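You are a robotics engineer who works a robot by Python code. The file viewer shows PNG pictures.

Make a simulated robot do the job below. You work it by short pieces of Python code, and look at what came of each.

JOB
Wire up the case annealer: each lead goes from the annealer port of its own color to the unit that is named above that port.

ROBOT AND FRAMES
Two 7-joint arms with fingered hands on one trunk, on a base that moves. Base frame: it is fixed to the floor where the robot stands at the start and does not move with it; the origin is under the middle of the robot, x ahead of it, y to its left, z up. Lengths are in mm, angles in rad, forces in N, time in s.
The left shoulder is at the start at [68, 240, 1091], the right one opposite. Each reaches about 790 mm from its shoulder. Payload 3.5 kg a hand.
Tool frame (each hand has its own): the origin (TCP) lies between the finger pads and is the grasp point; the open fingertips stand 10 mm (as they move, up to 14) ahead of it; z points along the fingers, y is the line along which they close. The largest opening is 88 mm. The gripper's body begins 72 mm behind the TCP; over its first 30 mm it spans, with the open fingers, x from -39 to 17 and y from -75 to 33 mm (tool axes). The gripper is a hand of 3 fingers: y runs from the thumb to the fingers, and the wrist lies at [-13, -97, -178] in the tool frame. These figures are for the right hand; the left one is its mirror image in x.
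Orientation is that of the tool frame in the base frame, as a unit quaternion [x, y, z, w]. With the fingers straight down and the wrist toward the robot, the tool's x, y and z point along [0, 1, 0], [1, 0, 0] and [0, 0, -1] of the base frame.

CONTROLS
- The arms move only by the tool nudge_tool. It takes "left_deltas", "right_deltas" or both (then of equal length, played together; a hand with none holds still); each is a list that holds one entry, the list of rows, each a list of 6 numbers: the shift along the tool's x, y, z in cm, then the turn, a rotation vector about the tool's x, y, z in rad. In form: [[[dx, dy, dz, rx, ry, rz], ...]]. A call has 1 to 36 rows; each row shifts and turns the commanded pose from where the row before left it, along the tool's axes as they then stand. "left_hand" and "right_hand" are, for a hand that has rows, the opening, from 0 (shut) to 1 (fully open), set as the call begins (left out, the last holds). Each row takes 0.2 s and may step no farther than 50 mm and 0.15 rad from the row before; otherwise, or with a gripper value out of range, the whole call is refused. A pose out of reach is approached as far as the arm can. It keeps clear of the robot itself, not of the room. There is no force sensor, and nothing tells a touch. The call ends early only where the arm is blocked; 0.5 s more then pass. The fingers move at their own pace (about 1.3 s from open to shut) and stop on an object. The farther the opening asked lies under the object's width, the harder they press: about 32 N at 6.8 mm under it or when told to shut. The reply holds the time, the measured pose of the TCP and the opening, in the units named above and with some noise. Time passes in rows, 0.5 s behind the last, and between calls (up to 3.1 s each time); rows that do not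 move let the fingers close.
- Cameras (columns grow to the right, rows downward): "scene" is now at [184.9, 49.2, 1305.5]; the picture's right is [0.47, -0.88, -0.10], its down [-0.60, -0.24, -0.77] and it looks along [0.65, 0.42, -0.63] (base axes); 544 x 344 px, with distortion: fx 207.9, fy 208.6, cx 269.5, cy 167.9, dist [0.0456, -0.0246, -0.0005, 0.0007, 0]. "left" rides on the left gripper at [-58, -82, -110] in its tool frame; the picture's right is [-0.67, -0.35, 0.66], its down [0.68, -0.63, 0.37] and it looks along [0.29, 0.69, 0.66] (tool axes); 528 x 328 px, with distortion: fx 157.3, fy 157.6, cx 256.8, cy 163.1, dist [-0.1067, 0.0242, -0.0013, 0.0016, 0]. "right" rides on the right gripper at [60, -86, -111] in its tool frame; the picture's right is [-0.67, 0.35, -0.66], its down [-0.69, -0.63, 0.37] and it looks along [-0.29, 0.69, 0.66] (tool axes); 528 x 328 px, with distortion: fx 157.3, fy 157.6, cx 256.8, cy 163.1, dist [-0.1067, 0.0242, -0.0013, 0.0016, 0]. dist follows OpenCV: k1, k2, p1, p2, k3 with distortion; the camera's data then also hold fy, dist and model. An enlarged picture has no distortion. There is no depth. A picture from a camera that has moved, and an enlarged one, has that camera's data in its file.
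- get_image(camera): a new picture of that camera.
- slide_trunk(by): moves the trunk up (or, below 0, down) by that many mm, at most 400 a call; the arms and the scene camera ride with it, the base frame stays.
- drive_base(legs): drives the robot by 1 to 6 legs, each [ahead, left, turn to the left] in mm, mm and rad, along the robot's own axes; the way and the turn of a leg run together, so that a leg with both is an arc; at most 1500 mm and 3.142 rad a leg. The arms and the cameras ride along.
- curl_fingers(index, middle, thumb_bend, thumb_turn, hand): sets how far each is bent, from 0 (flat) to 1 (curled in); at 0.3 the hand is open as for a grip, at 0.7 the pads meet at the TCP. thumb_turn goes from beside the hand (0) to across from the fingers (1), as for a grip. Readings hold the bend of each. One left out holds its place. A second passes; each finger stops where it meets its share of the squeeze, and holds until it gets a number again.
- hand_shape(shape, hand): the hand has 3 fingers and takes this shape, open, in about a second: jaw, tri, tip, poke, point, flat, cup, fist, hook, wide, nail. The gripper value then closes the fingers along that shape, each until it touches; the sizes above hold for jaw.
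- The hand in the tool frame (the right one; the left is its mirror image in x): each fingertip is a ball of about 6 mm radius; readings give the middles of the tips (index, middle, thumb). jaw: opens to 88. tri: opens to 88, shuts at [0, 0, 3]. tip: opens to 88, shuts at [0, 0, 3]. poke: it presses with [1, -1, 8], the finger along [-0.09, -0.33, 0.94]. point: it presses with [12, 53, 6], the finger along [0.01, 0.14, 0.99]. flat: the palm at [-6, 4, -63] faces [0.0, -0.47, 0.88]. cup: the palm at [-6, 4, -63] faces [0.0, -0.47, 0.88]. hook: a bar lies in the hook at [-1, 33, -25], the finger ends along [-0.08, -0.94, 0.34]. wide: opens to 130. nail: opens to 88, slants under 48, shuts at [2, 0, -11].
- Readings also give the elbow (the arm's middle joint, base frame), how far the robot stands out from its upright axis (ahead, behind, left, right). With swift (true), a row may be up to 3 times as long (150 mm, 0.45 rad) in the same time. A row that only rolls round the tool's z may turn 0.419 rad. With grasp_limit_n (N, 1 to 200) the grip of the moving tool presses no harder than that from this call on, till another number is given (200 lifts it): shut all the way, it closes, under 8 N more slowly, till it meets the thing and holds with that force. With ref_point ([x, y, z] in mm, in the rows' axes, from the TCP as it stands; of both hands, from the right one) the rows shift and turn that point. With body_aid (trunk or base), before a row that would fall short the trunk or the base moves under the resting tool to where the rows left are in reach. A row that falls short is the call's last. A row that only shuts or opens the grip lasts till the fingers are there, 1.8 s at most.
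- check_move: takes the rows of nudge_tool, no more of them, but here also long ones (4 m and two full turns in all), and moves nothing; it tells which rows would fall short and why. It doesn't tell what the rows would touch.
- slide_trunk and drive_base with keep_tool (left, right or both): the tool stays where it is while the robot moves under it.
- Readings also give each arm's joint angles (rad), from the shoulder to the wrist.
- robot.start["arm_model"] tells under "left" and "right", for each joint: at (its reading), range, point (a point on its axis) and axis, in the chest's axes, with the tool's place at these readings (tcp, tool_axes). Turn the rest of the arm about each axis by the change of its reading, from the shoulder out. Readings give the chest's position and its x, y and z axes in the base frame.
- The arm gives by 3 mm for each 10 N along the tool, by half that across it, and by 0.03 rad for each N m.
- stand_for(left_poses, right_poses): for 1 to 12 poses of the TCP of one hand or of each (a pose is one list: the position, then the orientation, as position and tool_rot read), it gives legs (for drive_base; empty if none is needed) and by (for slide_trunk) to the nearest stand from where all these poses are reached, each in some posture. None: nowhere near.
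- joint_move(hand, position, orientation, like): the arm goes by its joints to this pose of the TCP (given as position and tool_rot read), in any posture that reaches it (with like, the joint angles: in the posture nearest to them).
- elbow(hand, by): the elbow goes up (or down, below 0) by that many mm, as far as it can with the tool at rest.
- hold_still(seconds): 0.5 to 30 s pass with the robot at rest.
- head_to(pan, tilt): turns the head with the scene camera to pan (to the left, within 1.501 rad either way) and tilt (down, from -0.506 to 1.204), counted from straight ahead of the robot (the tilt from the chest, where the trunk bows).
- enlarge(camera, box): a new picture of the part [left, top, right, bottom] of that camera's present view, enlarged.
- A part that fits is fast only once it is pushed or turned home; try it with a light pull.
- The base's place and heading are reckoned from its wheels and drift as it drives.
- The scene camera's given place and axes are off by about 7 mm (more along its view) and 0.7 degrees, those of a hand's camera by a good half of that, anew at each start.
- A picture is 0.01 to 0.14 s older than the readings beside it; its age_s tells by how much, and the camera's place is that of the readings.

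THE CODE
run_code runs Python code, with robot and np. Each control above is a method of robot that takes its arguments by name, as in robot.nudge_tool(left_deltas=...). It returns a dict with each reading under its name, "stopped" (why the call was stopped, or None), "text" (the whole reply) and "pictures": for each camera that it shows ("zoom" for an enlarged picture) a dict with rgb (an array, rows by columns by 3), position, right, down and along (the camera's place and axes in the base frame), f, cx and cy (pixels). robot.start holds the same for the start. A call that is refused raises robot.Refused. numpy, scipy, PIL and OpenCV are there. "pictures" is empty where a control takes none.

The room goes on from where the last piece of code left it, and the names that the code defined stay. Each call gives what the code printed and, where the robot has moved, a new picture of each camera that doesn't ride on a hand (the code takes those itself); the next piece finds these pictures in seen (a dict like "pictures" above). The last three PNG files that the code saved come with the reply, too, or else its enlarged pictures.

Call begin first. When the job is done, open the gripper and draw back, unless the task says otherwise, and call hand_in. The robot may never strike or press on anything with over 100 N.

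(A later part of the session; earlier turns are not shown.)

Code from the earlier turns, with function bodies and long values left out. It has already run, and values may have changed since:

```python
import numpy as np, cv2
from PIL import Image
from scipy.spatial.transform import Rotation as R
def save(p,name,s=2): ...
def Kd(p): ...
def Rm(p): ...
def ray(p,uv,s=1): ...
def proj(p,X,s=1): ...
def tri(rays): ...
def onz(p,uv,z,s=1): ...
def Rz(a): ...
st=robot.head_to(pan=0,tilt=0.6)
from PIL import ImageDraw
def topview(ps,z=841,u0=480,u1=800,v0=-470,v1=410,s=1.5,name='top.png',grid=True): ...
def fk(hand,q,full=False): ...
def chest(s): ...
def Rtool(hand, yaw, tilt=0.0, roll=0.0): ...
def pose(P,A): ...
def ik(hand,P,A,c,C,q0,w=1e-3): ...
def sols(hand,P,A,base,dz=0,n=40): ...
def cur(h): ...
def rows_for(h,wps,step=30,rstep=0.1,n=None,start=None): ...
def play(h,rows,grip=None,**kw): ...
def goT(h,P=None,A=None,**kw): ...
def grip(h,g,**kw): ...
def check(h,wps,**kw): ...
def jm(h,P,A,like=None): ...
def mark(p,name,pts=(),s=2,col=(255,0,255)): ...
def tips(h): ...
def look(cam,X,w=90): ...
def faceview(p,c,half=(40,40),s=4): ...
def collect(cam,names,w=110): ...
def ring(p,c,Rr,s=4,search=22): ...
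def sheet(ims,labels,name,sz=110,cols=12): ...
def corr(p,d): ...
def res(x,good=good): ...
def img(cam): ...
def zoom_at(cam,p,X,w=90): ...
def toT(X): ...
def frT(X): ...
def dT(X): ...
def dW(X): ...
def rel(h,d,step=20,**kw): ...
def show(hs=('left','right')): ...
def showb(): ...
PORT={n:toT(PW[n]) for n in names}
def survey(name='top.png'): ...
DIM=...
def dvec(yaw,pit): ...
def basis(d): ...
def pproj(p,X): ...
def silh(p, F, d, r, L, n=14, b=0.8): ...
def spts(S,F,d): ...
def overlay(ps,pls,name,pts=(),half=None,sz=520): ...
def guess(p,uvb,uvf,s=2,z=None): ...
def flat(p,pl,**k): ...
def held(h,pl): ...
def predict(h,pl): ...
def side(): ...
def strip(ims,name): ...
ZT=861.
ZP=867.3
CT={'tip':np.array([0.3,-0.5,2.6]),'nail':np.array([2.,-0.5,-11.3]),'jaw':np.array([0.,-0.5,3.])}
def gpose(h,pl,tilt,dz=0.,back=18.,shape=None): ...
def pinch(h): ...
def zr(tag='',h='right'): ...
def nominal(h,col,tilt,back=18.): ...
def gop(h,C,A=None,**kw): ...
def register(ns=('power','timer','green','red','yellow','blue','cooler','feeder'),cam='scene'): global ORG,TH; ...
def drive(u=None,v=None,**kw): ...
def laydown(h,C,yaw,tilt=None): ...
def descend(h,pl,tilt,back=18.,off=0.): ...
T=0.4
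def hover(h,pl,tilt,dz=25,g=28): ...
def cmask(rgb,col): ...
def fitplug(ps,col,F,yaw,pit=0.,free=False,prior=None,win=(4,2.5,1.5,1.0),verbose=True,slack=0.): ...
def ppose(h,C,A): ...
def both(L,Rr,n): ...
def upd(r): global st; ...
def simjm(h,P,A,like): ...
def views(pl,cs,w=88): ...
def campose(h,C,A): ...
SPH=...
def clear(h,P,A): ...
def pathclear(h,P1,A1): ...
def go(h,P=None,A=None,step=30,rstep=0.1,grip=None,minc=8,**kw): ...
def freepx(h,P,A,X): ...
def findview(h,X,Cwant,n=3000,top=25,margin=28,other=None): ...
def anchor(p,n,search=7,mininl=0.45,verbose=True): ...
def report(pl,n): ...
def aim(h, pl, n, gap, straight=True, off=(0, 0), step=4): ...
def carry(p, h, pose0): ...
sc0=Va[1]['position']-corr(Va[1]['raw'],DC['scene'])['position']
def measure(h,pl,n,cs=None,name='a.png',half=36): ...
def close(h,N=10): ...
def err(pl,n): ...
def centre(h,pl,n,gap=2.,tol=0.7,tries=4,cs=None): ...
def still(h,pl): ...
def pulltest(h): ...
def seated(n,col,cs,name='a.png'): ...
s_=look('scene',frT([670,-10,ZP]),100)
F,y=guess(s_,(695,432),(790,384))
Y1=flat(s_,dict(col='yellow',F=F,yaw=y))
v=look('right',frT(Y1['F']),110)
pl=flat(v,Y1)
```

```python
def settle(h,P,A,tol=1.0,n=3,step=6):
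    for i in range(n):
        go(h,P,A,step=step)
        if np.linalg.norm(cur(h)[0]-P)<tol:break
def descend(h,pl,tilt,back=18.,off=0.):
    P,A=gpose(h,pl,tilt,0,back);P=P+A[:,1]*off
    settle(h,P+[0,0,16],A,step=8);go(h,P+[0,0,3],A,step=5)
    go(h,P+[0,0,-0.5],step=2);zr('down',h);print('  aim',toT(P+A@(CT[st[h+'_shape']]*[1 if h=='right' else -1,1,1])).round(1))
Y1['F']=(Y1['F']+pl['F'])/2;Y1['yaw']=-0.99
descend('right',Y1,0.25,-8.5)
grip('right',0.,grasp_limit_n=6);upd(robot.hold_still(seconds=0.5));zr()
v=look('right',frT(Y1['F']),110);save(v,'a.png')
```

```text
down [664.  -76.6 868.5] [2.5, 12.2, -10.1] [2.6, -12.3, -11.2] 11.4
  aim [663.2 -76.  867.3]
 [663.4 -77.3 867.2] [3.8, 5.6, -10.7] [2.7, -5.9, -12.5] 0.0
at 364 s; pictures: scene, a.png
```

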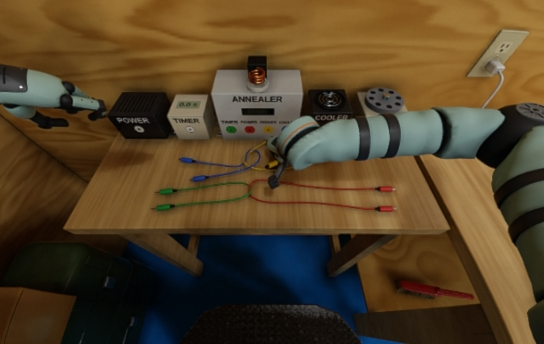

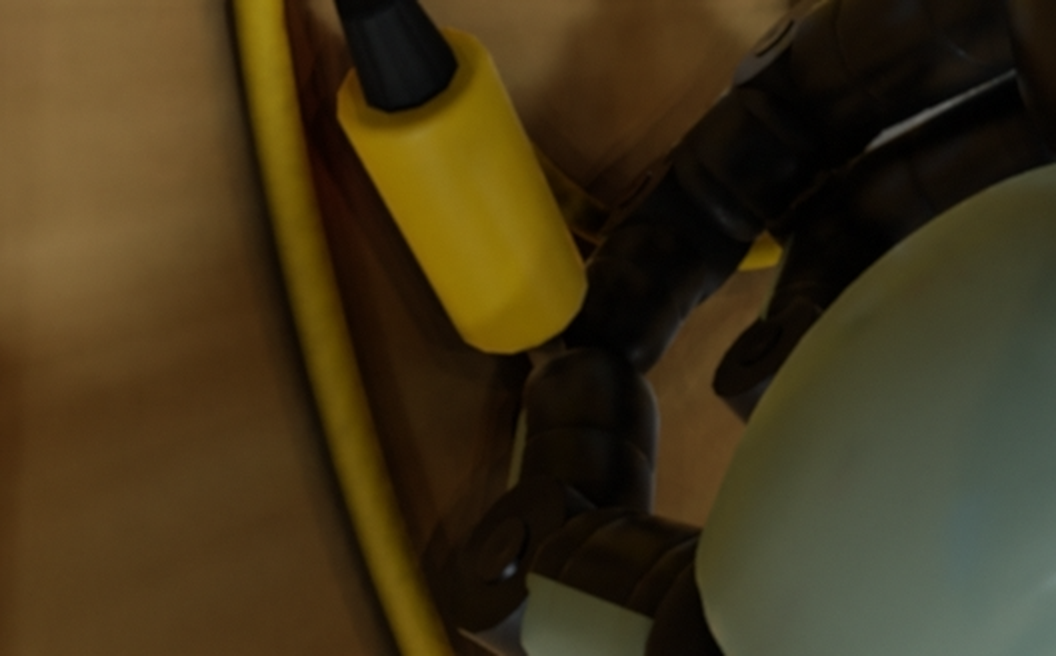

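```python
rel('right',[0,0,2.5]);gop('right',[674,-105,870.5],Rtool('right',-1.1,0.25),step=6);zr()
v=look('right',frT(pinch('right')),130);save(v,'a.png')
```

```text
[ 674.5 -103.6  871.1] [3.3, 3.1, -10.7] [1.8, -4.2, -12.3] 0.0
at 366 s; pictures: scene, a.png
```

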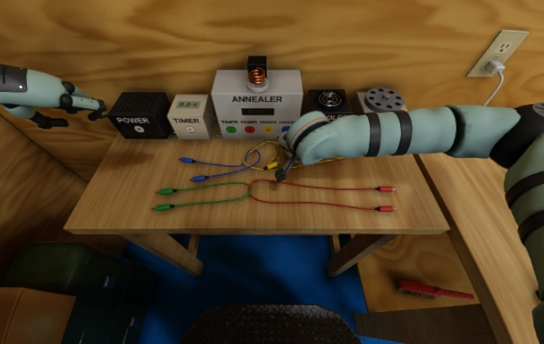

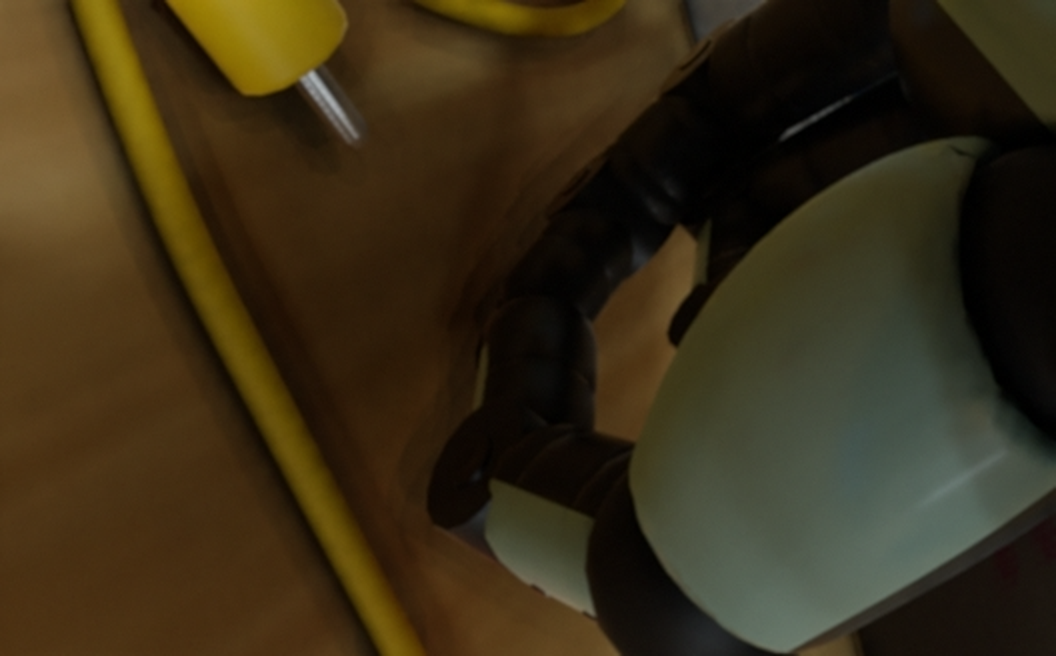

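```python
rel('right',[0,0,28],step=10,grip=17/88)
go('right',*gpose('right',Y1,0.25,30,-10),step=15)
v=look('right',frT(Y1['F']),110);pl=flat(v,Y1);Y1['F']=pl['F']+[-0.2,0.5,0];Y1['yaw']=pl['yaw']+0.01
descend('right',Y1,0.25,-10);rel('right',[0,0,1])
v1=look('right',frT(Y1['F']),110)
go('right',cur('right')[0]-17*dW(dvec(Y1['yaw'],0)),step=3);zr()
v2=look('right',frT(Y1['F']),110)
overlay([v,v1,v2],Y1,'a.png',half=42)
```

```text
yellow F [653.15 -68.71 867.3 ] yaw -1.082 pit -0.001  n [46] med 0.06 sd [0.18 0.16 0.01 0.01 0.01] 
down [658.  -76.5 867.5] [1.4, 14.4, -11.1] [2.0, -15.6, -11.7] 17.6
  aim [657.7 -77.  867.3]
 [650.5 -62.1 867.1] [2.6, 16.4, -10.0] [1.2, -15.1, -12.1] 18.5
at 373 s; pictures: scene, a.png
```

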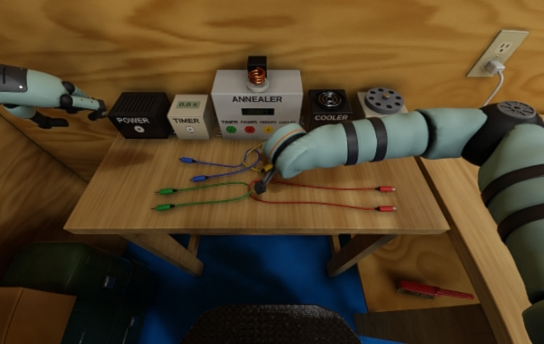

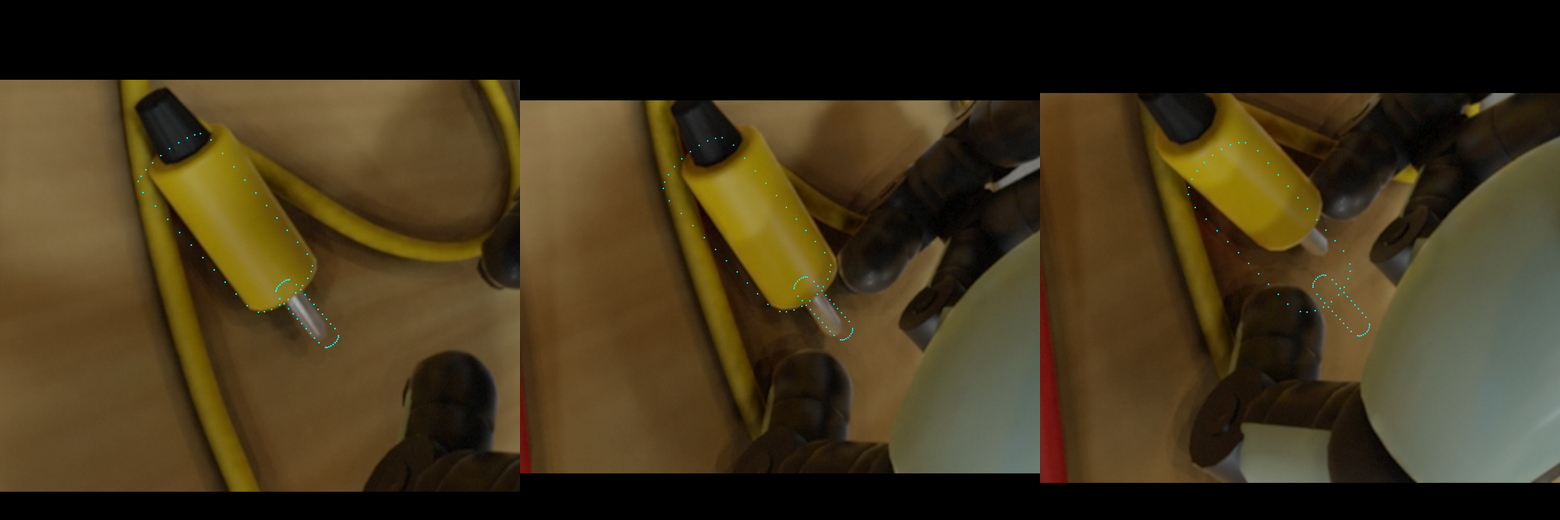

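```python
rel('right',[0,0,40],step=10)
vr=look('right',frT([650,-45,ZP]),170);save(vr,'b.png')
goT('right',[650,-220,980],Rtool('right',-0.6,0.3))
s_=look('scene',frT([665,-20,ZP]),100);topview([s_],z=ZT+4,u0=580,u1=750,v0=-150,v1=100,s=4.5,name='a.png')
```

```text
at 377 s; pictures: scene, b.png, a.png
```

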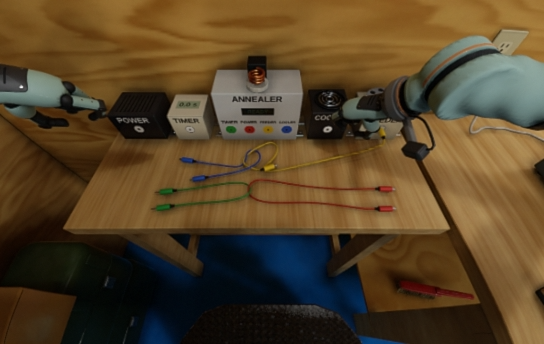

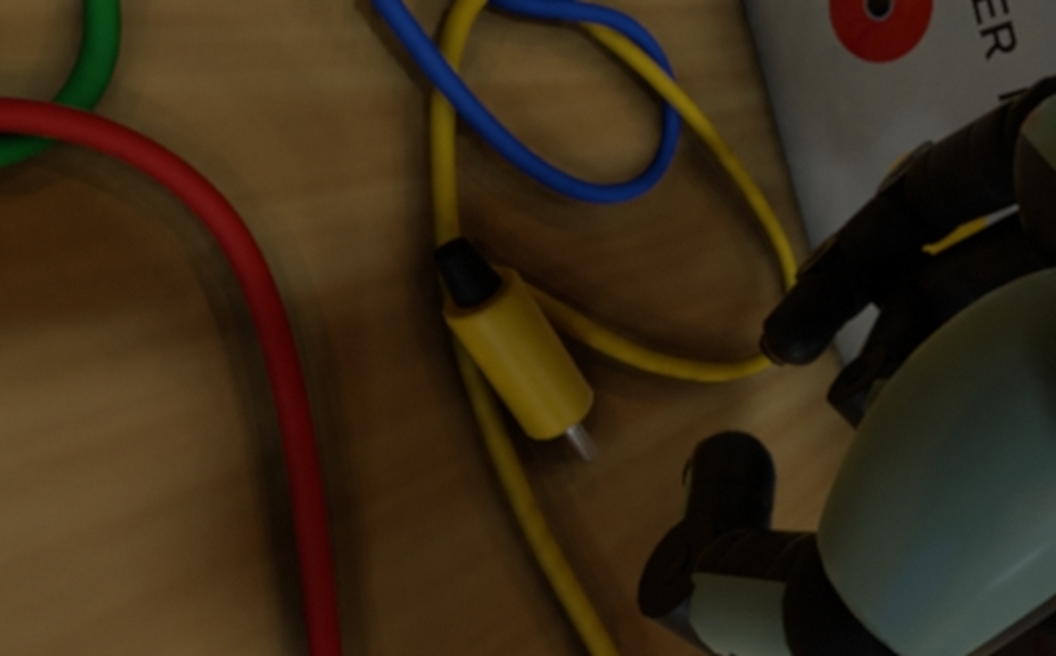

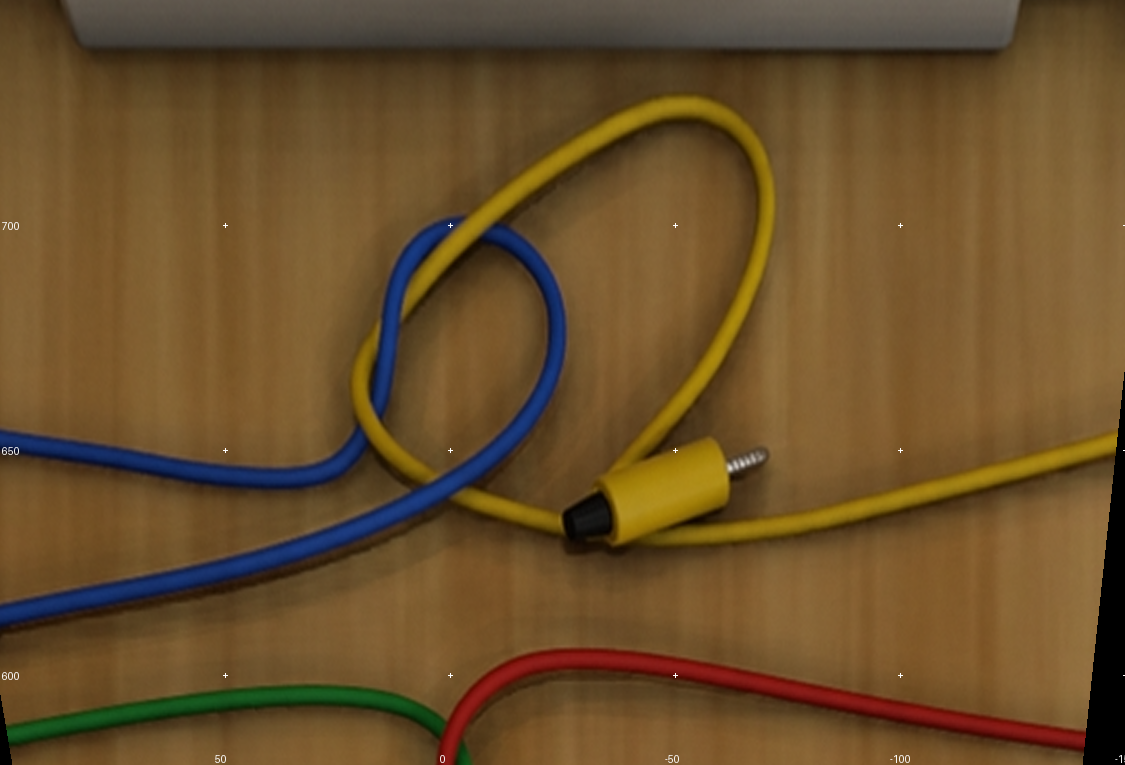

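```python
X=frT([640,-48,ZP+2]);vr2=look('right',X,88)
F,y=np.array([644,-60,ZP+.5]),-1.2
Y1=fitplug([s_,vr,vr2],'yellow',F,y,-0.15,slack=[.3,.8,.8])
overlay([s_,vr,vr2],Y1,'a.png',half=35);print(Y1['F']-20*Y1['d'])
```

```text
yellow F [641.33 -59.59 870.77] yaw -1.109 pit -0.152  n [39, 37, 54] med 0.06 sd [0.52 0.34 0.75 0.03 0.04] off [-0.3  0.1  0.6  0.5  0.3  1.8]
[632.525 -41.892 873.803]
at 377 s; pictures: a.png
```

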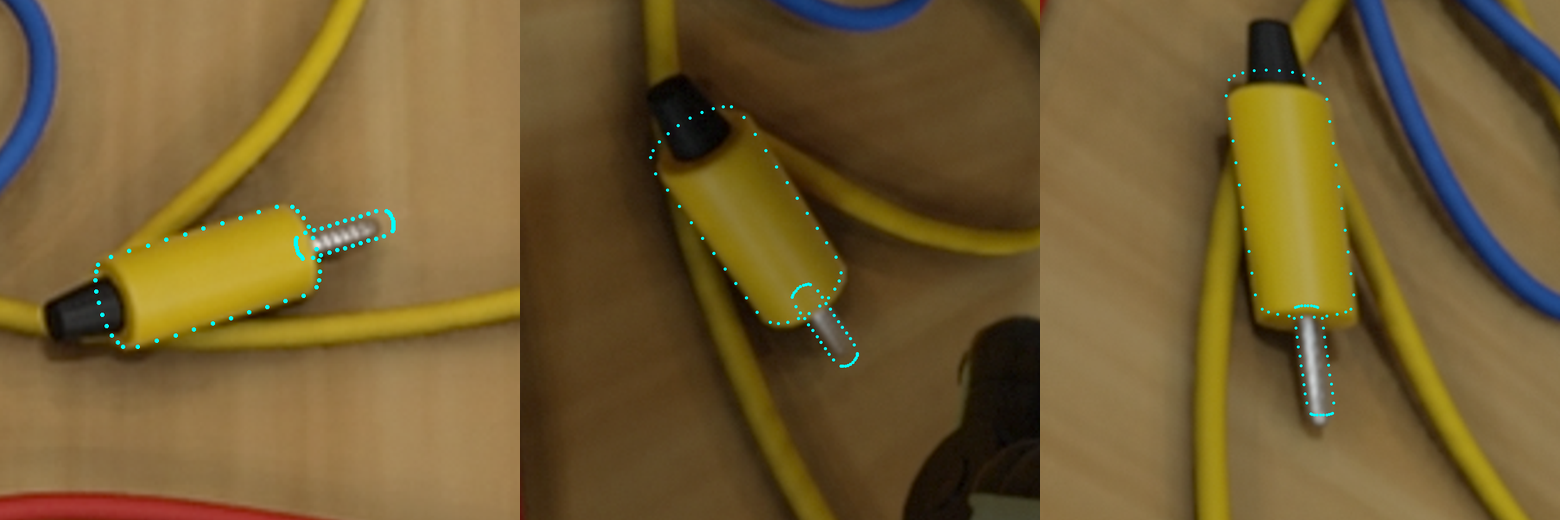

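```python
A=Rtool('right',-1.11,0.25);C=np.array([633.3,-40.,871.5])
go('right',*ppose('right',C+[0,0,45],A),grip=24/88);settle('right',*ppose('right',C+[0,0,18],A));go('right',*ppose('right',C,A),step=4);zr()
v1=look('right',frT(C),120)
close('right',8);v2=look('right',frT(C),120)
rel('right',[0,0,14],step=5);zr();v3=look('right',frT(C),140)
overlay([v1,v2,v3],Y1,'a.png',half=45)
```

```text
[633.1 -40.7 872.1] [2.0, 18.6, -10.0] [1.6, -19.7, -11.8] 24.1
shut [633.1 -40.6 872.1] [3.5, 5.8, -8.8] [2.5, -13.6, -11.9] 4.3
t 384.6
 [631.9 -41.8 885.5] [2.9, 6.0, -8.0] [2.5, -13.6, -11.9] 3.7
at 386 s; pictures: scene, a.png
```

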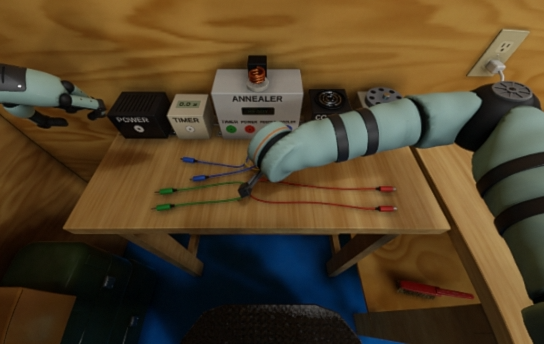

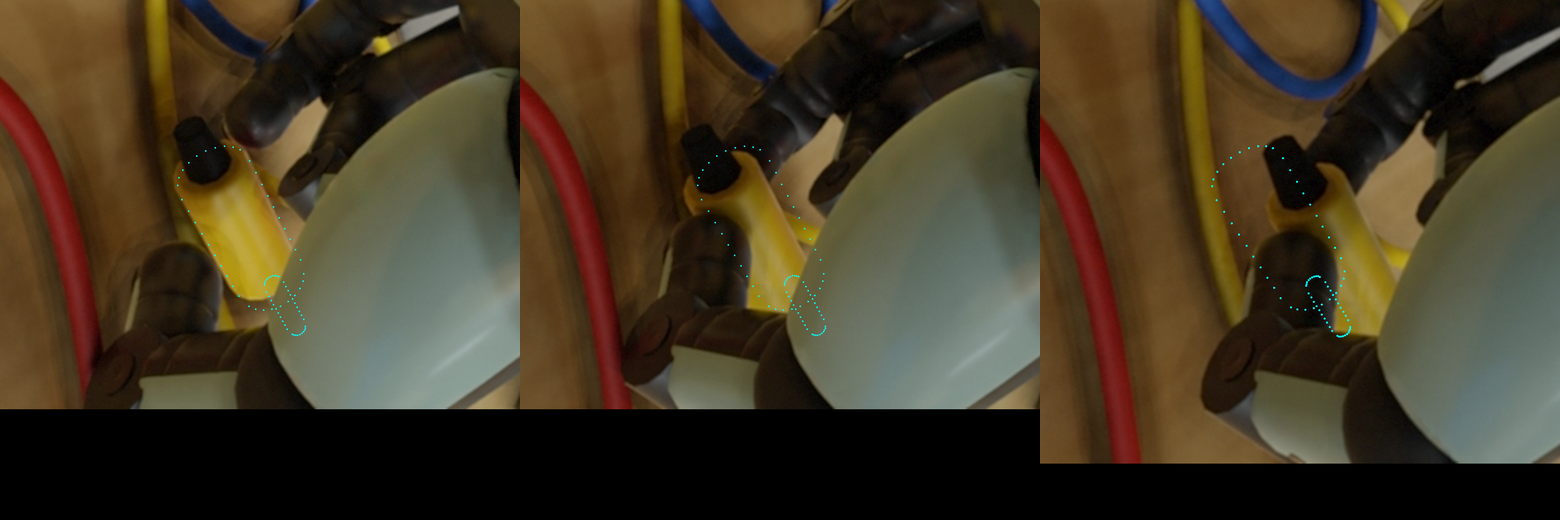

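```python
gop('right',[645,-70,905],step=10);v1=look('right',frT(pinch('right')),200)
gop('right',[680,-150,895],Rtool('right',-1.4,0.25),step=12);zr();v2=look('right',frT(pinch('right')),200)
strip([Image.fromarray(x_['rgb']).resize((792,492),Image.LANCZOS) for x_ in(v1,v2)],'a.png')
gop('right',[683,-162,ZP+2.5],step=8);zr();save(look('right',frT(pinch('right')),200),'b.png')
```

```text
[ 679.3 -150.3  896.5] [2.9, 6.0, -8.0] [2.5, -13.6, -11.9] 3.7
 [ 683.8 -162.4  868.3] [2.9, 6.0, -8.0] [2.5, -13.6, -11.9] 3.7
at 390 s; pictures: scene, a.png, b.png
```

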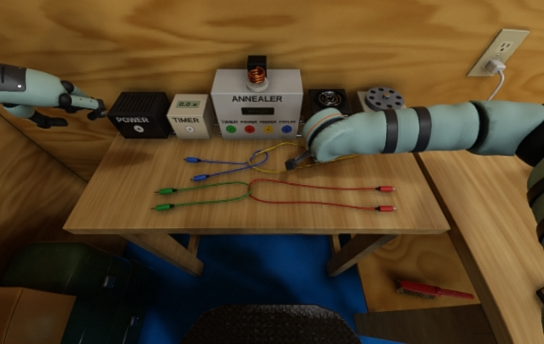

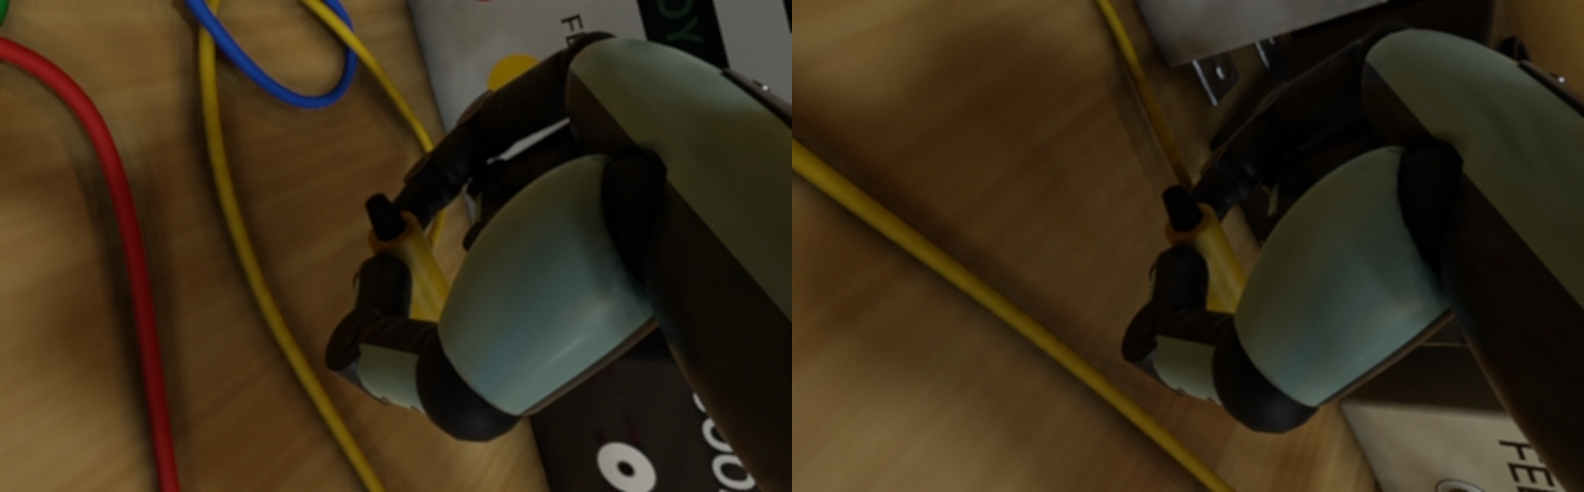

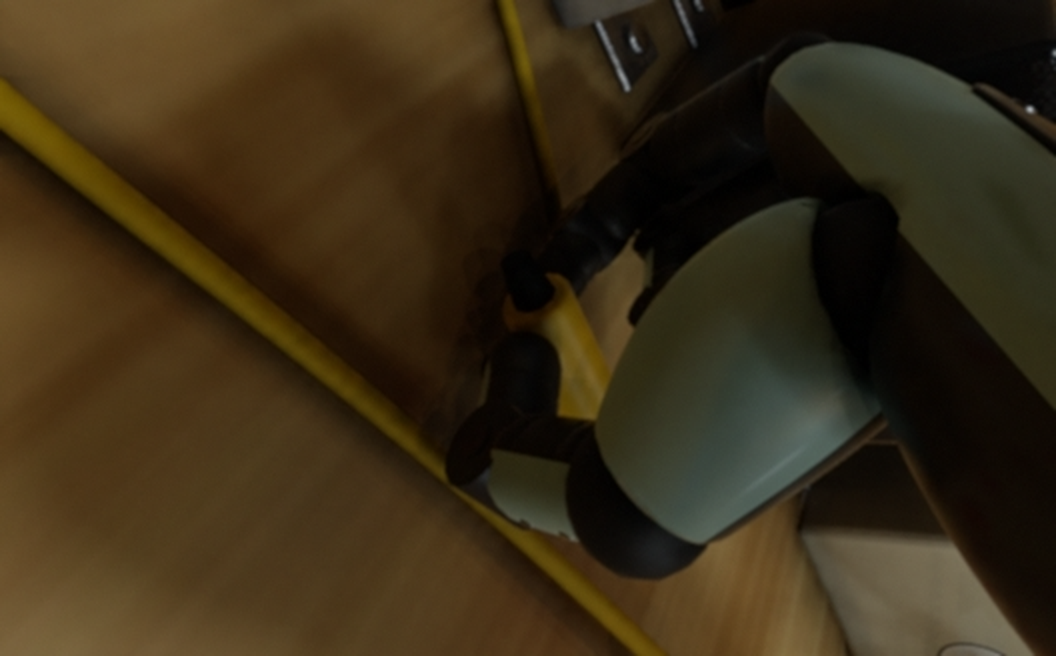

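```python
rel('right',[0,0,2]);grip('right',22/88);upd(robot.hold_still(seconds=0.5));rel('right',[-3,0,45],step=10)
goT('right',[630,-300,1000],Rtool('right',-0.6,0.3))
s_=look('scene',frT([670,-80,ZP]),120);topview([s_],z=ZT+4,u0=580,u1=750,v0=-230,v1=60,s=4,name='a.png')
```

```text
at 396 s; pictures: scene, a.png
```

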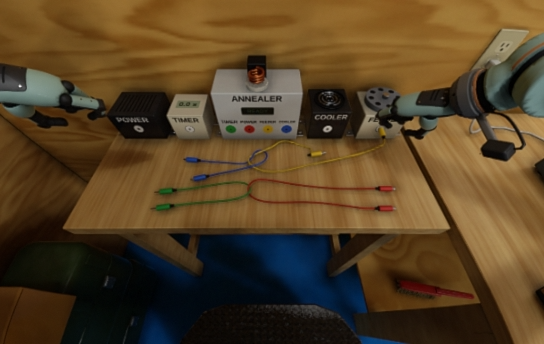

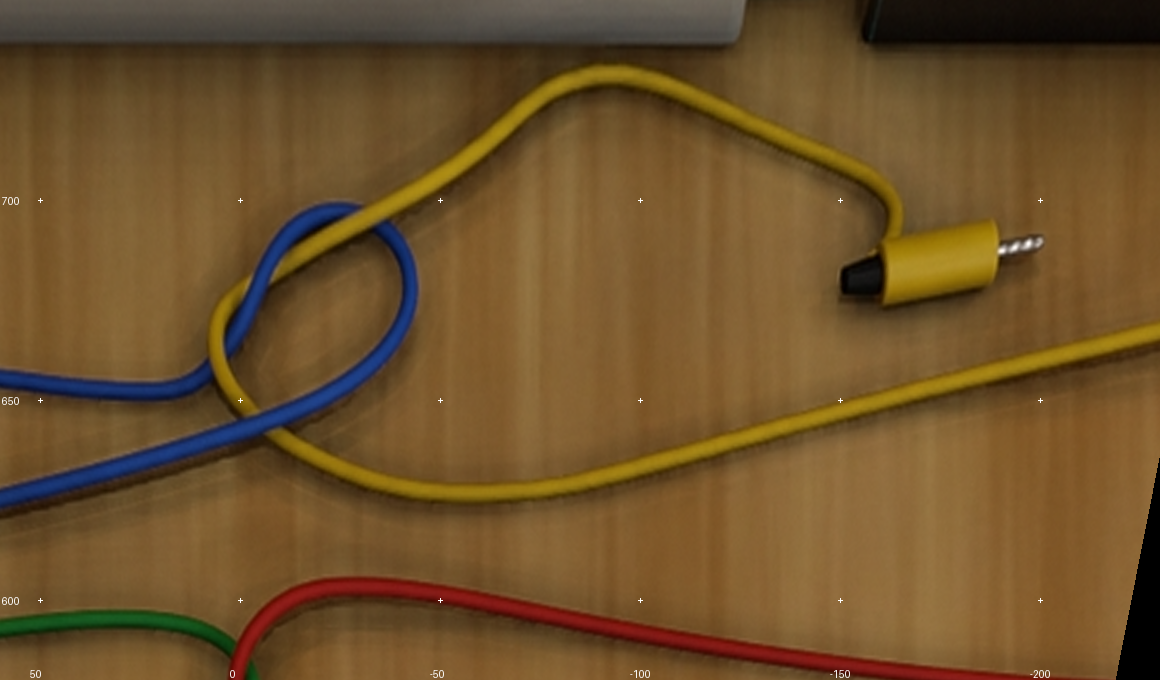

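```python
def prep(n,o,Cwant):
    global sc0
    p=look('scene',frT(PORT[n]),88);q=anchor(p,n);sc0=q['position']-p['position'];print('sc0',sc0)
    h='left' if o=='right' else 'right'
    return findview(o,PORT[n],np.array(Cwant,float),other=ppose(h,PORT[n]-[30,0,0],Rtool(h,0,T)))
Y1=flat(s_,dict(col='yellow',F=np.array([685,-188,ZP]),yaw=-1.42))
ov=prep('yellow','left',[640,170,950])
```

```text
yellow F [ 685.22 -186.86  867.3 ] yaw -1.380 pit 0.000  n [57] med 0.07 sd [0.16 0.15 0.01 0.01 0.01] 
 anchor scene yellow [0.  0.  0.2] r 14.0 inl 1.00
sc0 [-0.043 -0.085 -0.077]
1.72 [597. 156. 954.] [-0.24  0.64 -1.02] [684.  43. 996.] (61.3, 'cam', 'table') [ 1.59  1.27 -1.76  1.8   0.7   0.98 -0.03] [ 449.  404. 1136.]
at 396 s; pictures: 862_zoom.png
```

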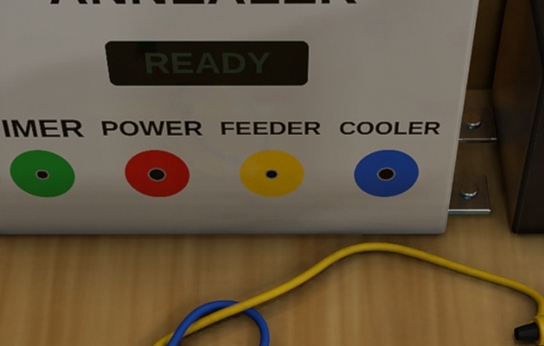

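```python
def findview(h,X,Cwant,n=6000,margin=24,other=None,k=3,tries=40):
    rs=np.random.RandomState(1);sg=1 if h=='left' else -1;cands=[];o='right' if h=='left' else 'left'
    Po,Ao=other or cur(o);OS=[(Po+Ao@(np.array(c)*[1 if o=='right' else -1,1,1]),r) for _,c,r in SPH+[('t',[0,10,-15],45)]]
    d0=(Cwant-X)/np.linalg.norm(Cwant-X)
    for i in range(n):
        C=np.array(Cwant)+rs.randn(3)*[20,40,18];y,t,r=sg*rs.uniform(-0.8,0.9),rs.uniform(0.,1.1),sg*rs.uniform(-1.1,0.3)
        P,A=campose(h,C,Rtool(h,y,t,r));m,ang=freepx(h,P,A,X)
        if m<margin or ang>0.85:continue
        Tp=toT(P)
        if Tp[2]<925 or (Tp[0]>690 and Tp[2]<1040):continue
        if min(np.linalg.norm(P-c_)-r_ for c_,r_ in OS)<60:continue
        d1=(C-X)/np.linalg.norm(C-X)
        cost=np.arccos(np.clip(d1@d0,-1,1))*3+np.linalg.norm(C-X)/300+0.3*np.linalg.norm(R.from_matrix(cur(h)[1].T@A).as_rotvec())
        cands.append((cost,C,(y,t,r),P,A))
    cands.sort(key=lambda c:c[0]);out=[];nt=0;why={}
    for cost,C,ytr,P,A in cands:
        cl=clear(h,P,A)
        if cl[0]<22 or pathclear(h,P,A)[0]<15:continue
        nt+=1;tx=robot.check_move(**{h+'_deltas':[rows_for(h,[(P,A)],50,0.14)]})['text']
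        if 'every row' in tx: out.append((P,A));print(round(cost,2),C.round(),np.round(ytr,2),toT(P).round(),cl)
        else: w=tx.split('(')[1].split(':')[1][:24];why[w]=why.get(w,0)+1
        if len(out)>=k or nt>=tries:break
    print(len(cands),why);return out
ov=prep('yellow','left',[640,190,950])
```

```text
anchor scene yellow [0.  0.  0.2] r 14.0 inl 1.00
sc0 [-0.039 -0.081 -0.071]
1.32 [632. 209. 956.] [-0.73  1.08 -0.62] [ 679.   76. 1003.] (63.1, 'wrist', 'power')
1.33 [649. 176. 960.] [-0.74  1.07 -0.32] [688.  34. 984.] (47.5, 'thenar', 'annealer')
1.34 [646. 193. 957.] [-0.8   0.83 -0.37] [668.  46. 958.] (56.4, 'thenar', 'annealer')
157 {}
at 396 s; pictures: scene, 864_zoom.png
```

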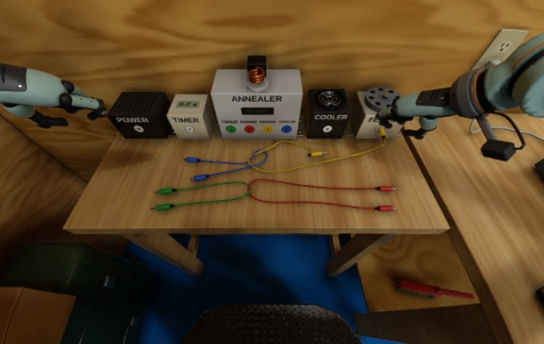

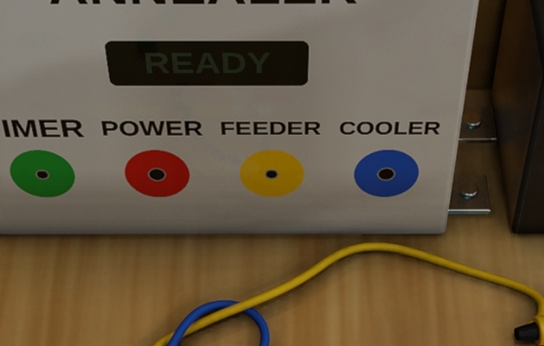

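```python
go('left',*ov[0],step=20);show('left')
vl=anchor(look('left',frT(PORT['yellow']),88),'yellow');save(vl,'b.png')
T=0.45;BK=13.
goT('right',[660,-200,960],Rtool('right',-1.2,T));go('right',*gpose('right',Y1,T,50,BK))
pl,v=hover('right',Y1,T,dz=28,g=22)
overlay([v],[pl],'a.png',half=45,pts=tips('right'));zr()
```

```text
left T [ 675.6   73.4 1003.4] yaw 0.090 tilt 0.803 roll 0.615 w 27.5 elbow [401. 373. 922.] q [ 0.7   0.78 -0.16  1.72  2.65 -1.29 -1.54]
 anchor left yellow [ 0.  -1.   0.2] r 13.9 inl 1.00
yellow F [ 686.26 -189.23  867.3 ] yaw -1.371 pit -0.003  n [57] med 0.12 sd [0.17 0.22 0.01 0.01 0.01] 
right T [ 683.9 -180.   887.2] yaw -1.379 tilt 0.450 roll 0.000 w 23.3 elbow [ 522. -406. 1132.] q [ 1.7   0.87 -1.53  2.01  1.41 -1.89  1.86]
 [ 682.1 -173.5  896.5] [2.0, 17.7, -10.8] [2.2, -16.2, -11.2] 23.3
at 405 s; pictures: scene, b.png, a.png
```

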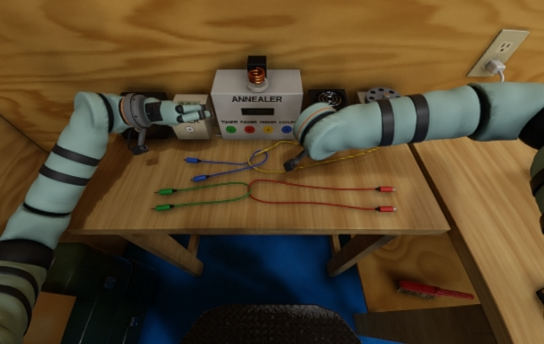

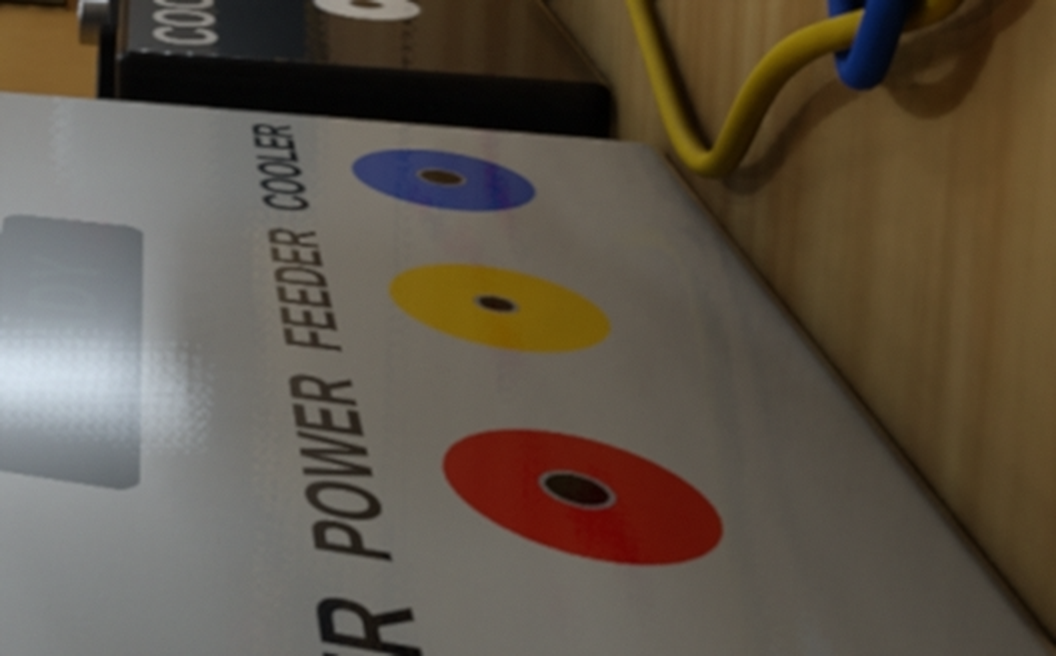

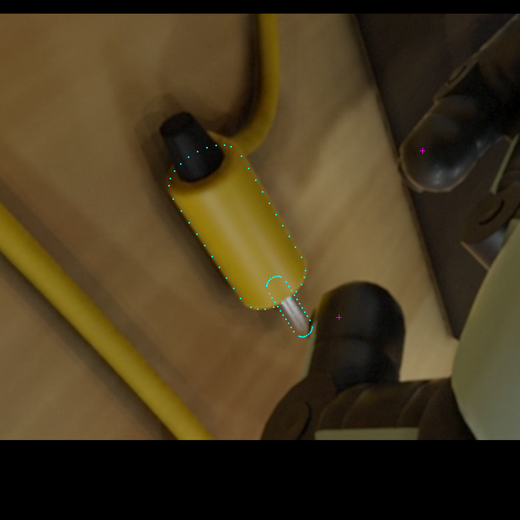

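```python
Y1['F']=(Y1['F']+pl['F'])/2
descend('right',Y1,T,BK);close('right',10)
rel('right',[0,0,12],step=6);zr()
wp=[ppose('right',[675,-245,885],Rtool('right',-1.5,T))]
play('right',rows_for('right',wp,20,0.1));v1=look('right',frT(pinch('right')),200)
wp=[ppose('right',[655,-190,905],Rtool('right',-0.8,T)),ppose('right',[660,-100,910],Rtool('right',-0.1,T)),ppose('right',[690,-48,903],Rtool('right',0,T))]
play('right',rows_for('right',wp,20,0.12));zr()
pl=nominal('right','yellow',T,BK);aim('right',pl,'yellow',8,step=8)
pl=measure('right',pl,'yellow',half=45);print(st['t']);show('right');save(v1,'b.png',1)
```

```text
down [ 683.5 -174.6  865.8] [2.0, 17.7, -10.8] [2.2, -16.2, -11.2] 23.3
  aim [ 683.3 -175.3  867.3]
shut [ 683.3 -174.4  866.2] [3.1, 8.5, -9.2] [2.4, -13.1, -12.1] 7.6
t 410.3
 [ 683.1 -175.8  880.6] [3.1, 8.5, -9.2] [2.4, -13.1, -12.1] 7.6
 [691.2 -46.5 901.8] [2.8, 9.0, -11.9] [1.5, -12.9, -10.8] 7.6
yellow F [719.4  -46.22 899.03] yaw 0.049 pit 0.006  n [50, 23, 34] med 0.15 sd [0.25 0.41 0.34 0.01 0.01] off [ 0.4 -0.9  0.1  0.1  0.   0.1]
  slack [1.0, 0.4, 0.15] vs predicted [ 1.9  1.2 -1.6] 0.05 0.006
tip-port [-7.78 -0.04 -1.25] front-port [-21.76  -0.72  -1.34] yaw 0.049 pit 0.006
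416.9
right T [711.4 -45.5 891.3] yaw 0.001 tilt 0.450 roll -0.004 w 7.1 elbow [ 527. -395. 1128.] q [ 1.7   0.83 -1.52  1.74  1.53 -0.68 -0.13]
at 417 s; pictures: scene, a.png, b.png
```

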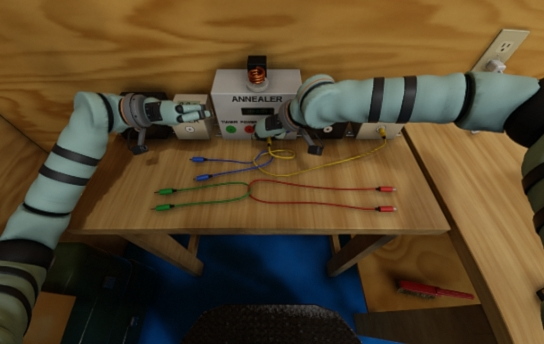

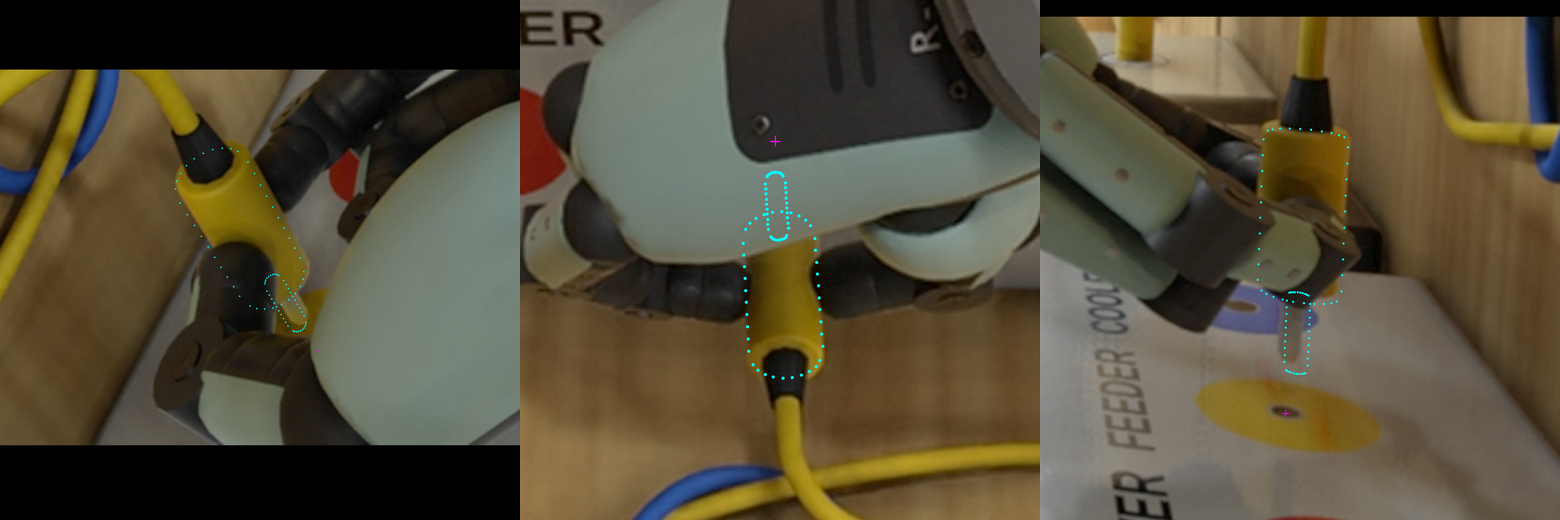

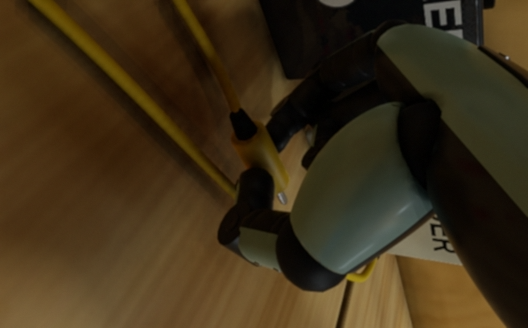

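```python
V=pl['V']
r=fitplug(V,'yellow',pl['F']+[-2,0,0.6],0.0,0.02,slack=[1,.4,.15],win=(2,1.5,1,1));report(r,'yellow')
def edges(r,name,half=26,sz=600):
    ims=[]
    for p,S,E,nn,sc,_,_,iv in r['obs']:
        s=4;a_=(255*(p['rgb']/255.)**0.7).astype('u1');im=Image.fromarray(a_).resize((a_.shape[1]*s,a_.shape[0]*s),Image.BICUBIC);d=ImageDraw.Draw(im);D=DIM[r['col']]
        for F,rr,L in((r['F'],r['r'],r['L']),(r['F']+r['d']*D['pl'],D['pr'],D['pl'])):
            for x_,y_ in (pproj(p,spts(silh(p,F,r['d'],rr,L,n=10),F,r['d']))+.5)*s:d.ellipse([x_-1.5,y_-1.5,x_+1.5,y_+1.5],fill=(0,255,255))
        for x_,y_ in (E+.5)*s:d.ellipse([x_-1.5,y_-1.5,x_+1.5,y_+1.5],fill=(255,0,255))
        cx_,cy_=(pproj(p,frT(r['F']-6*r['d'])[None])[0]+.5)*s;hh=half*sc*s
        ims.append(im.crop((int(cx_-hh),int(cy_-hh),int(cx_+hh),int(cy_+hh))).resize((sz,sz),Image.LANCZOS))
    strip(ims,name)
edges(pl,'a.png');edges(r,'b.png')
```

```text
yellow F [718.08 -46.46 899.17] yaw 0.040 pit 0.012  n [50, 25, 26] med 0.13 sd [0.3  0.42 0.31 0.01 0.01] off [ 0.8 -0.2  0.1  0.1  0.   0. ]
tip-port [-9.09 -0.4  -1.03] front-port [-23.08  -0.96  -1.2 ] yaw 0.040 pit 0.012
at 417 s; pictures: a.png, b.png
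```

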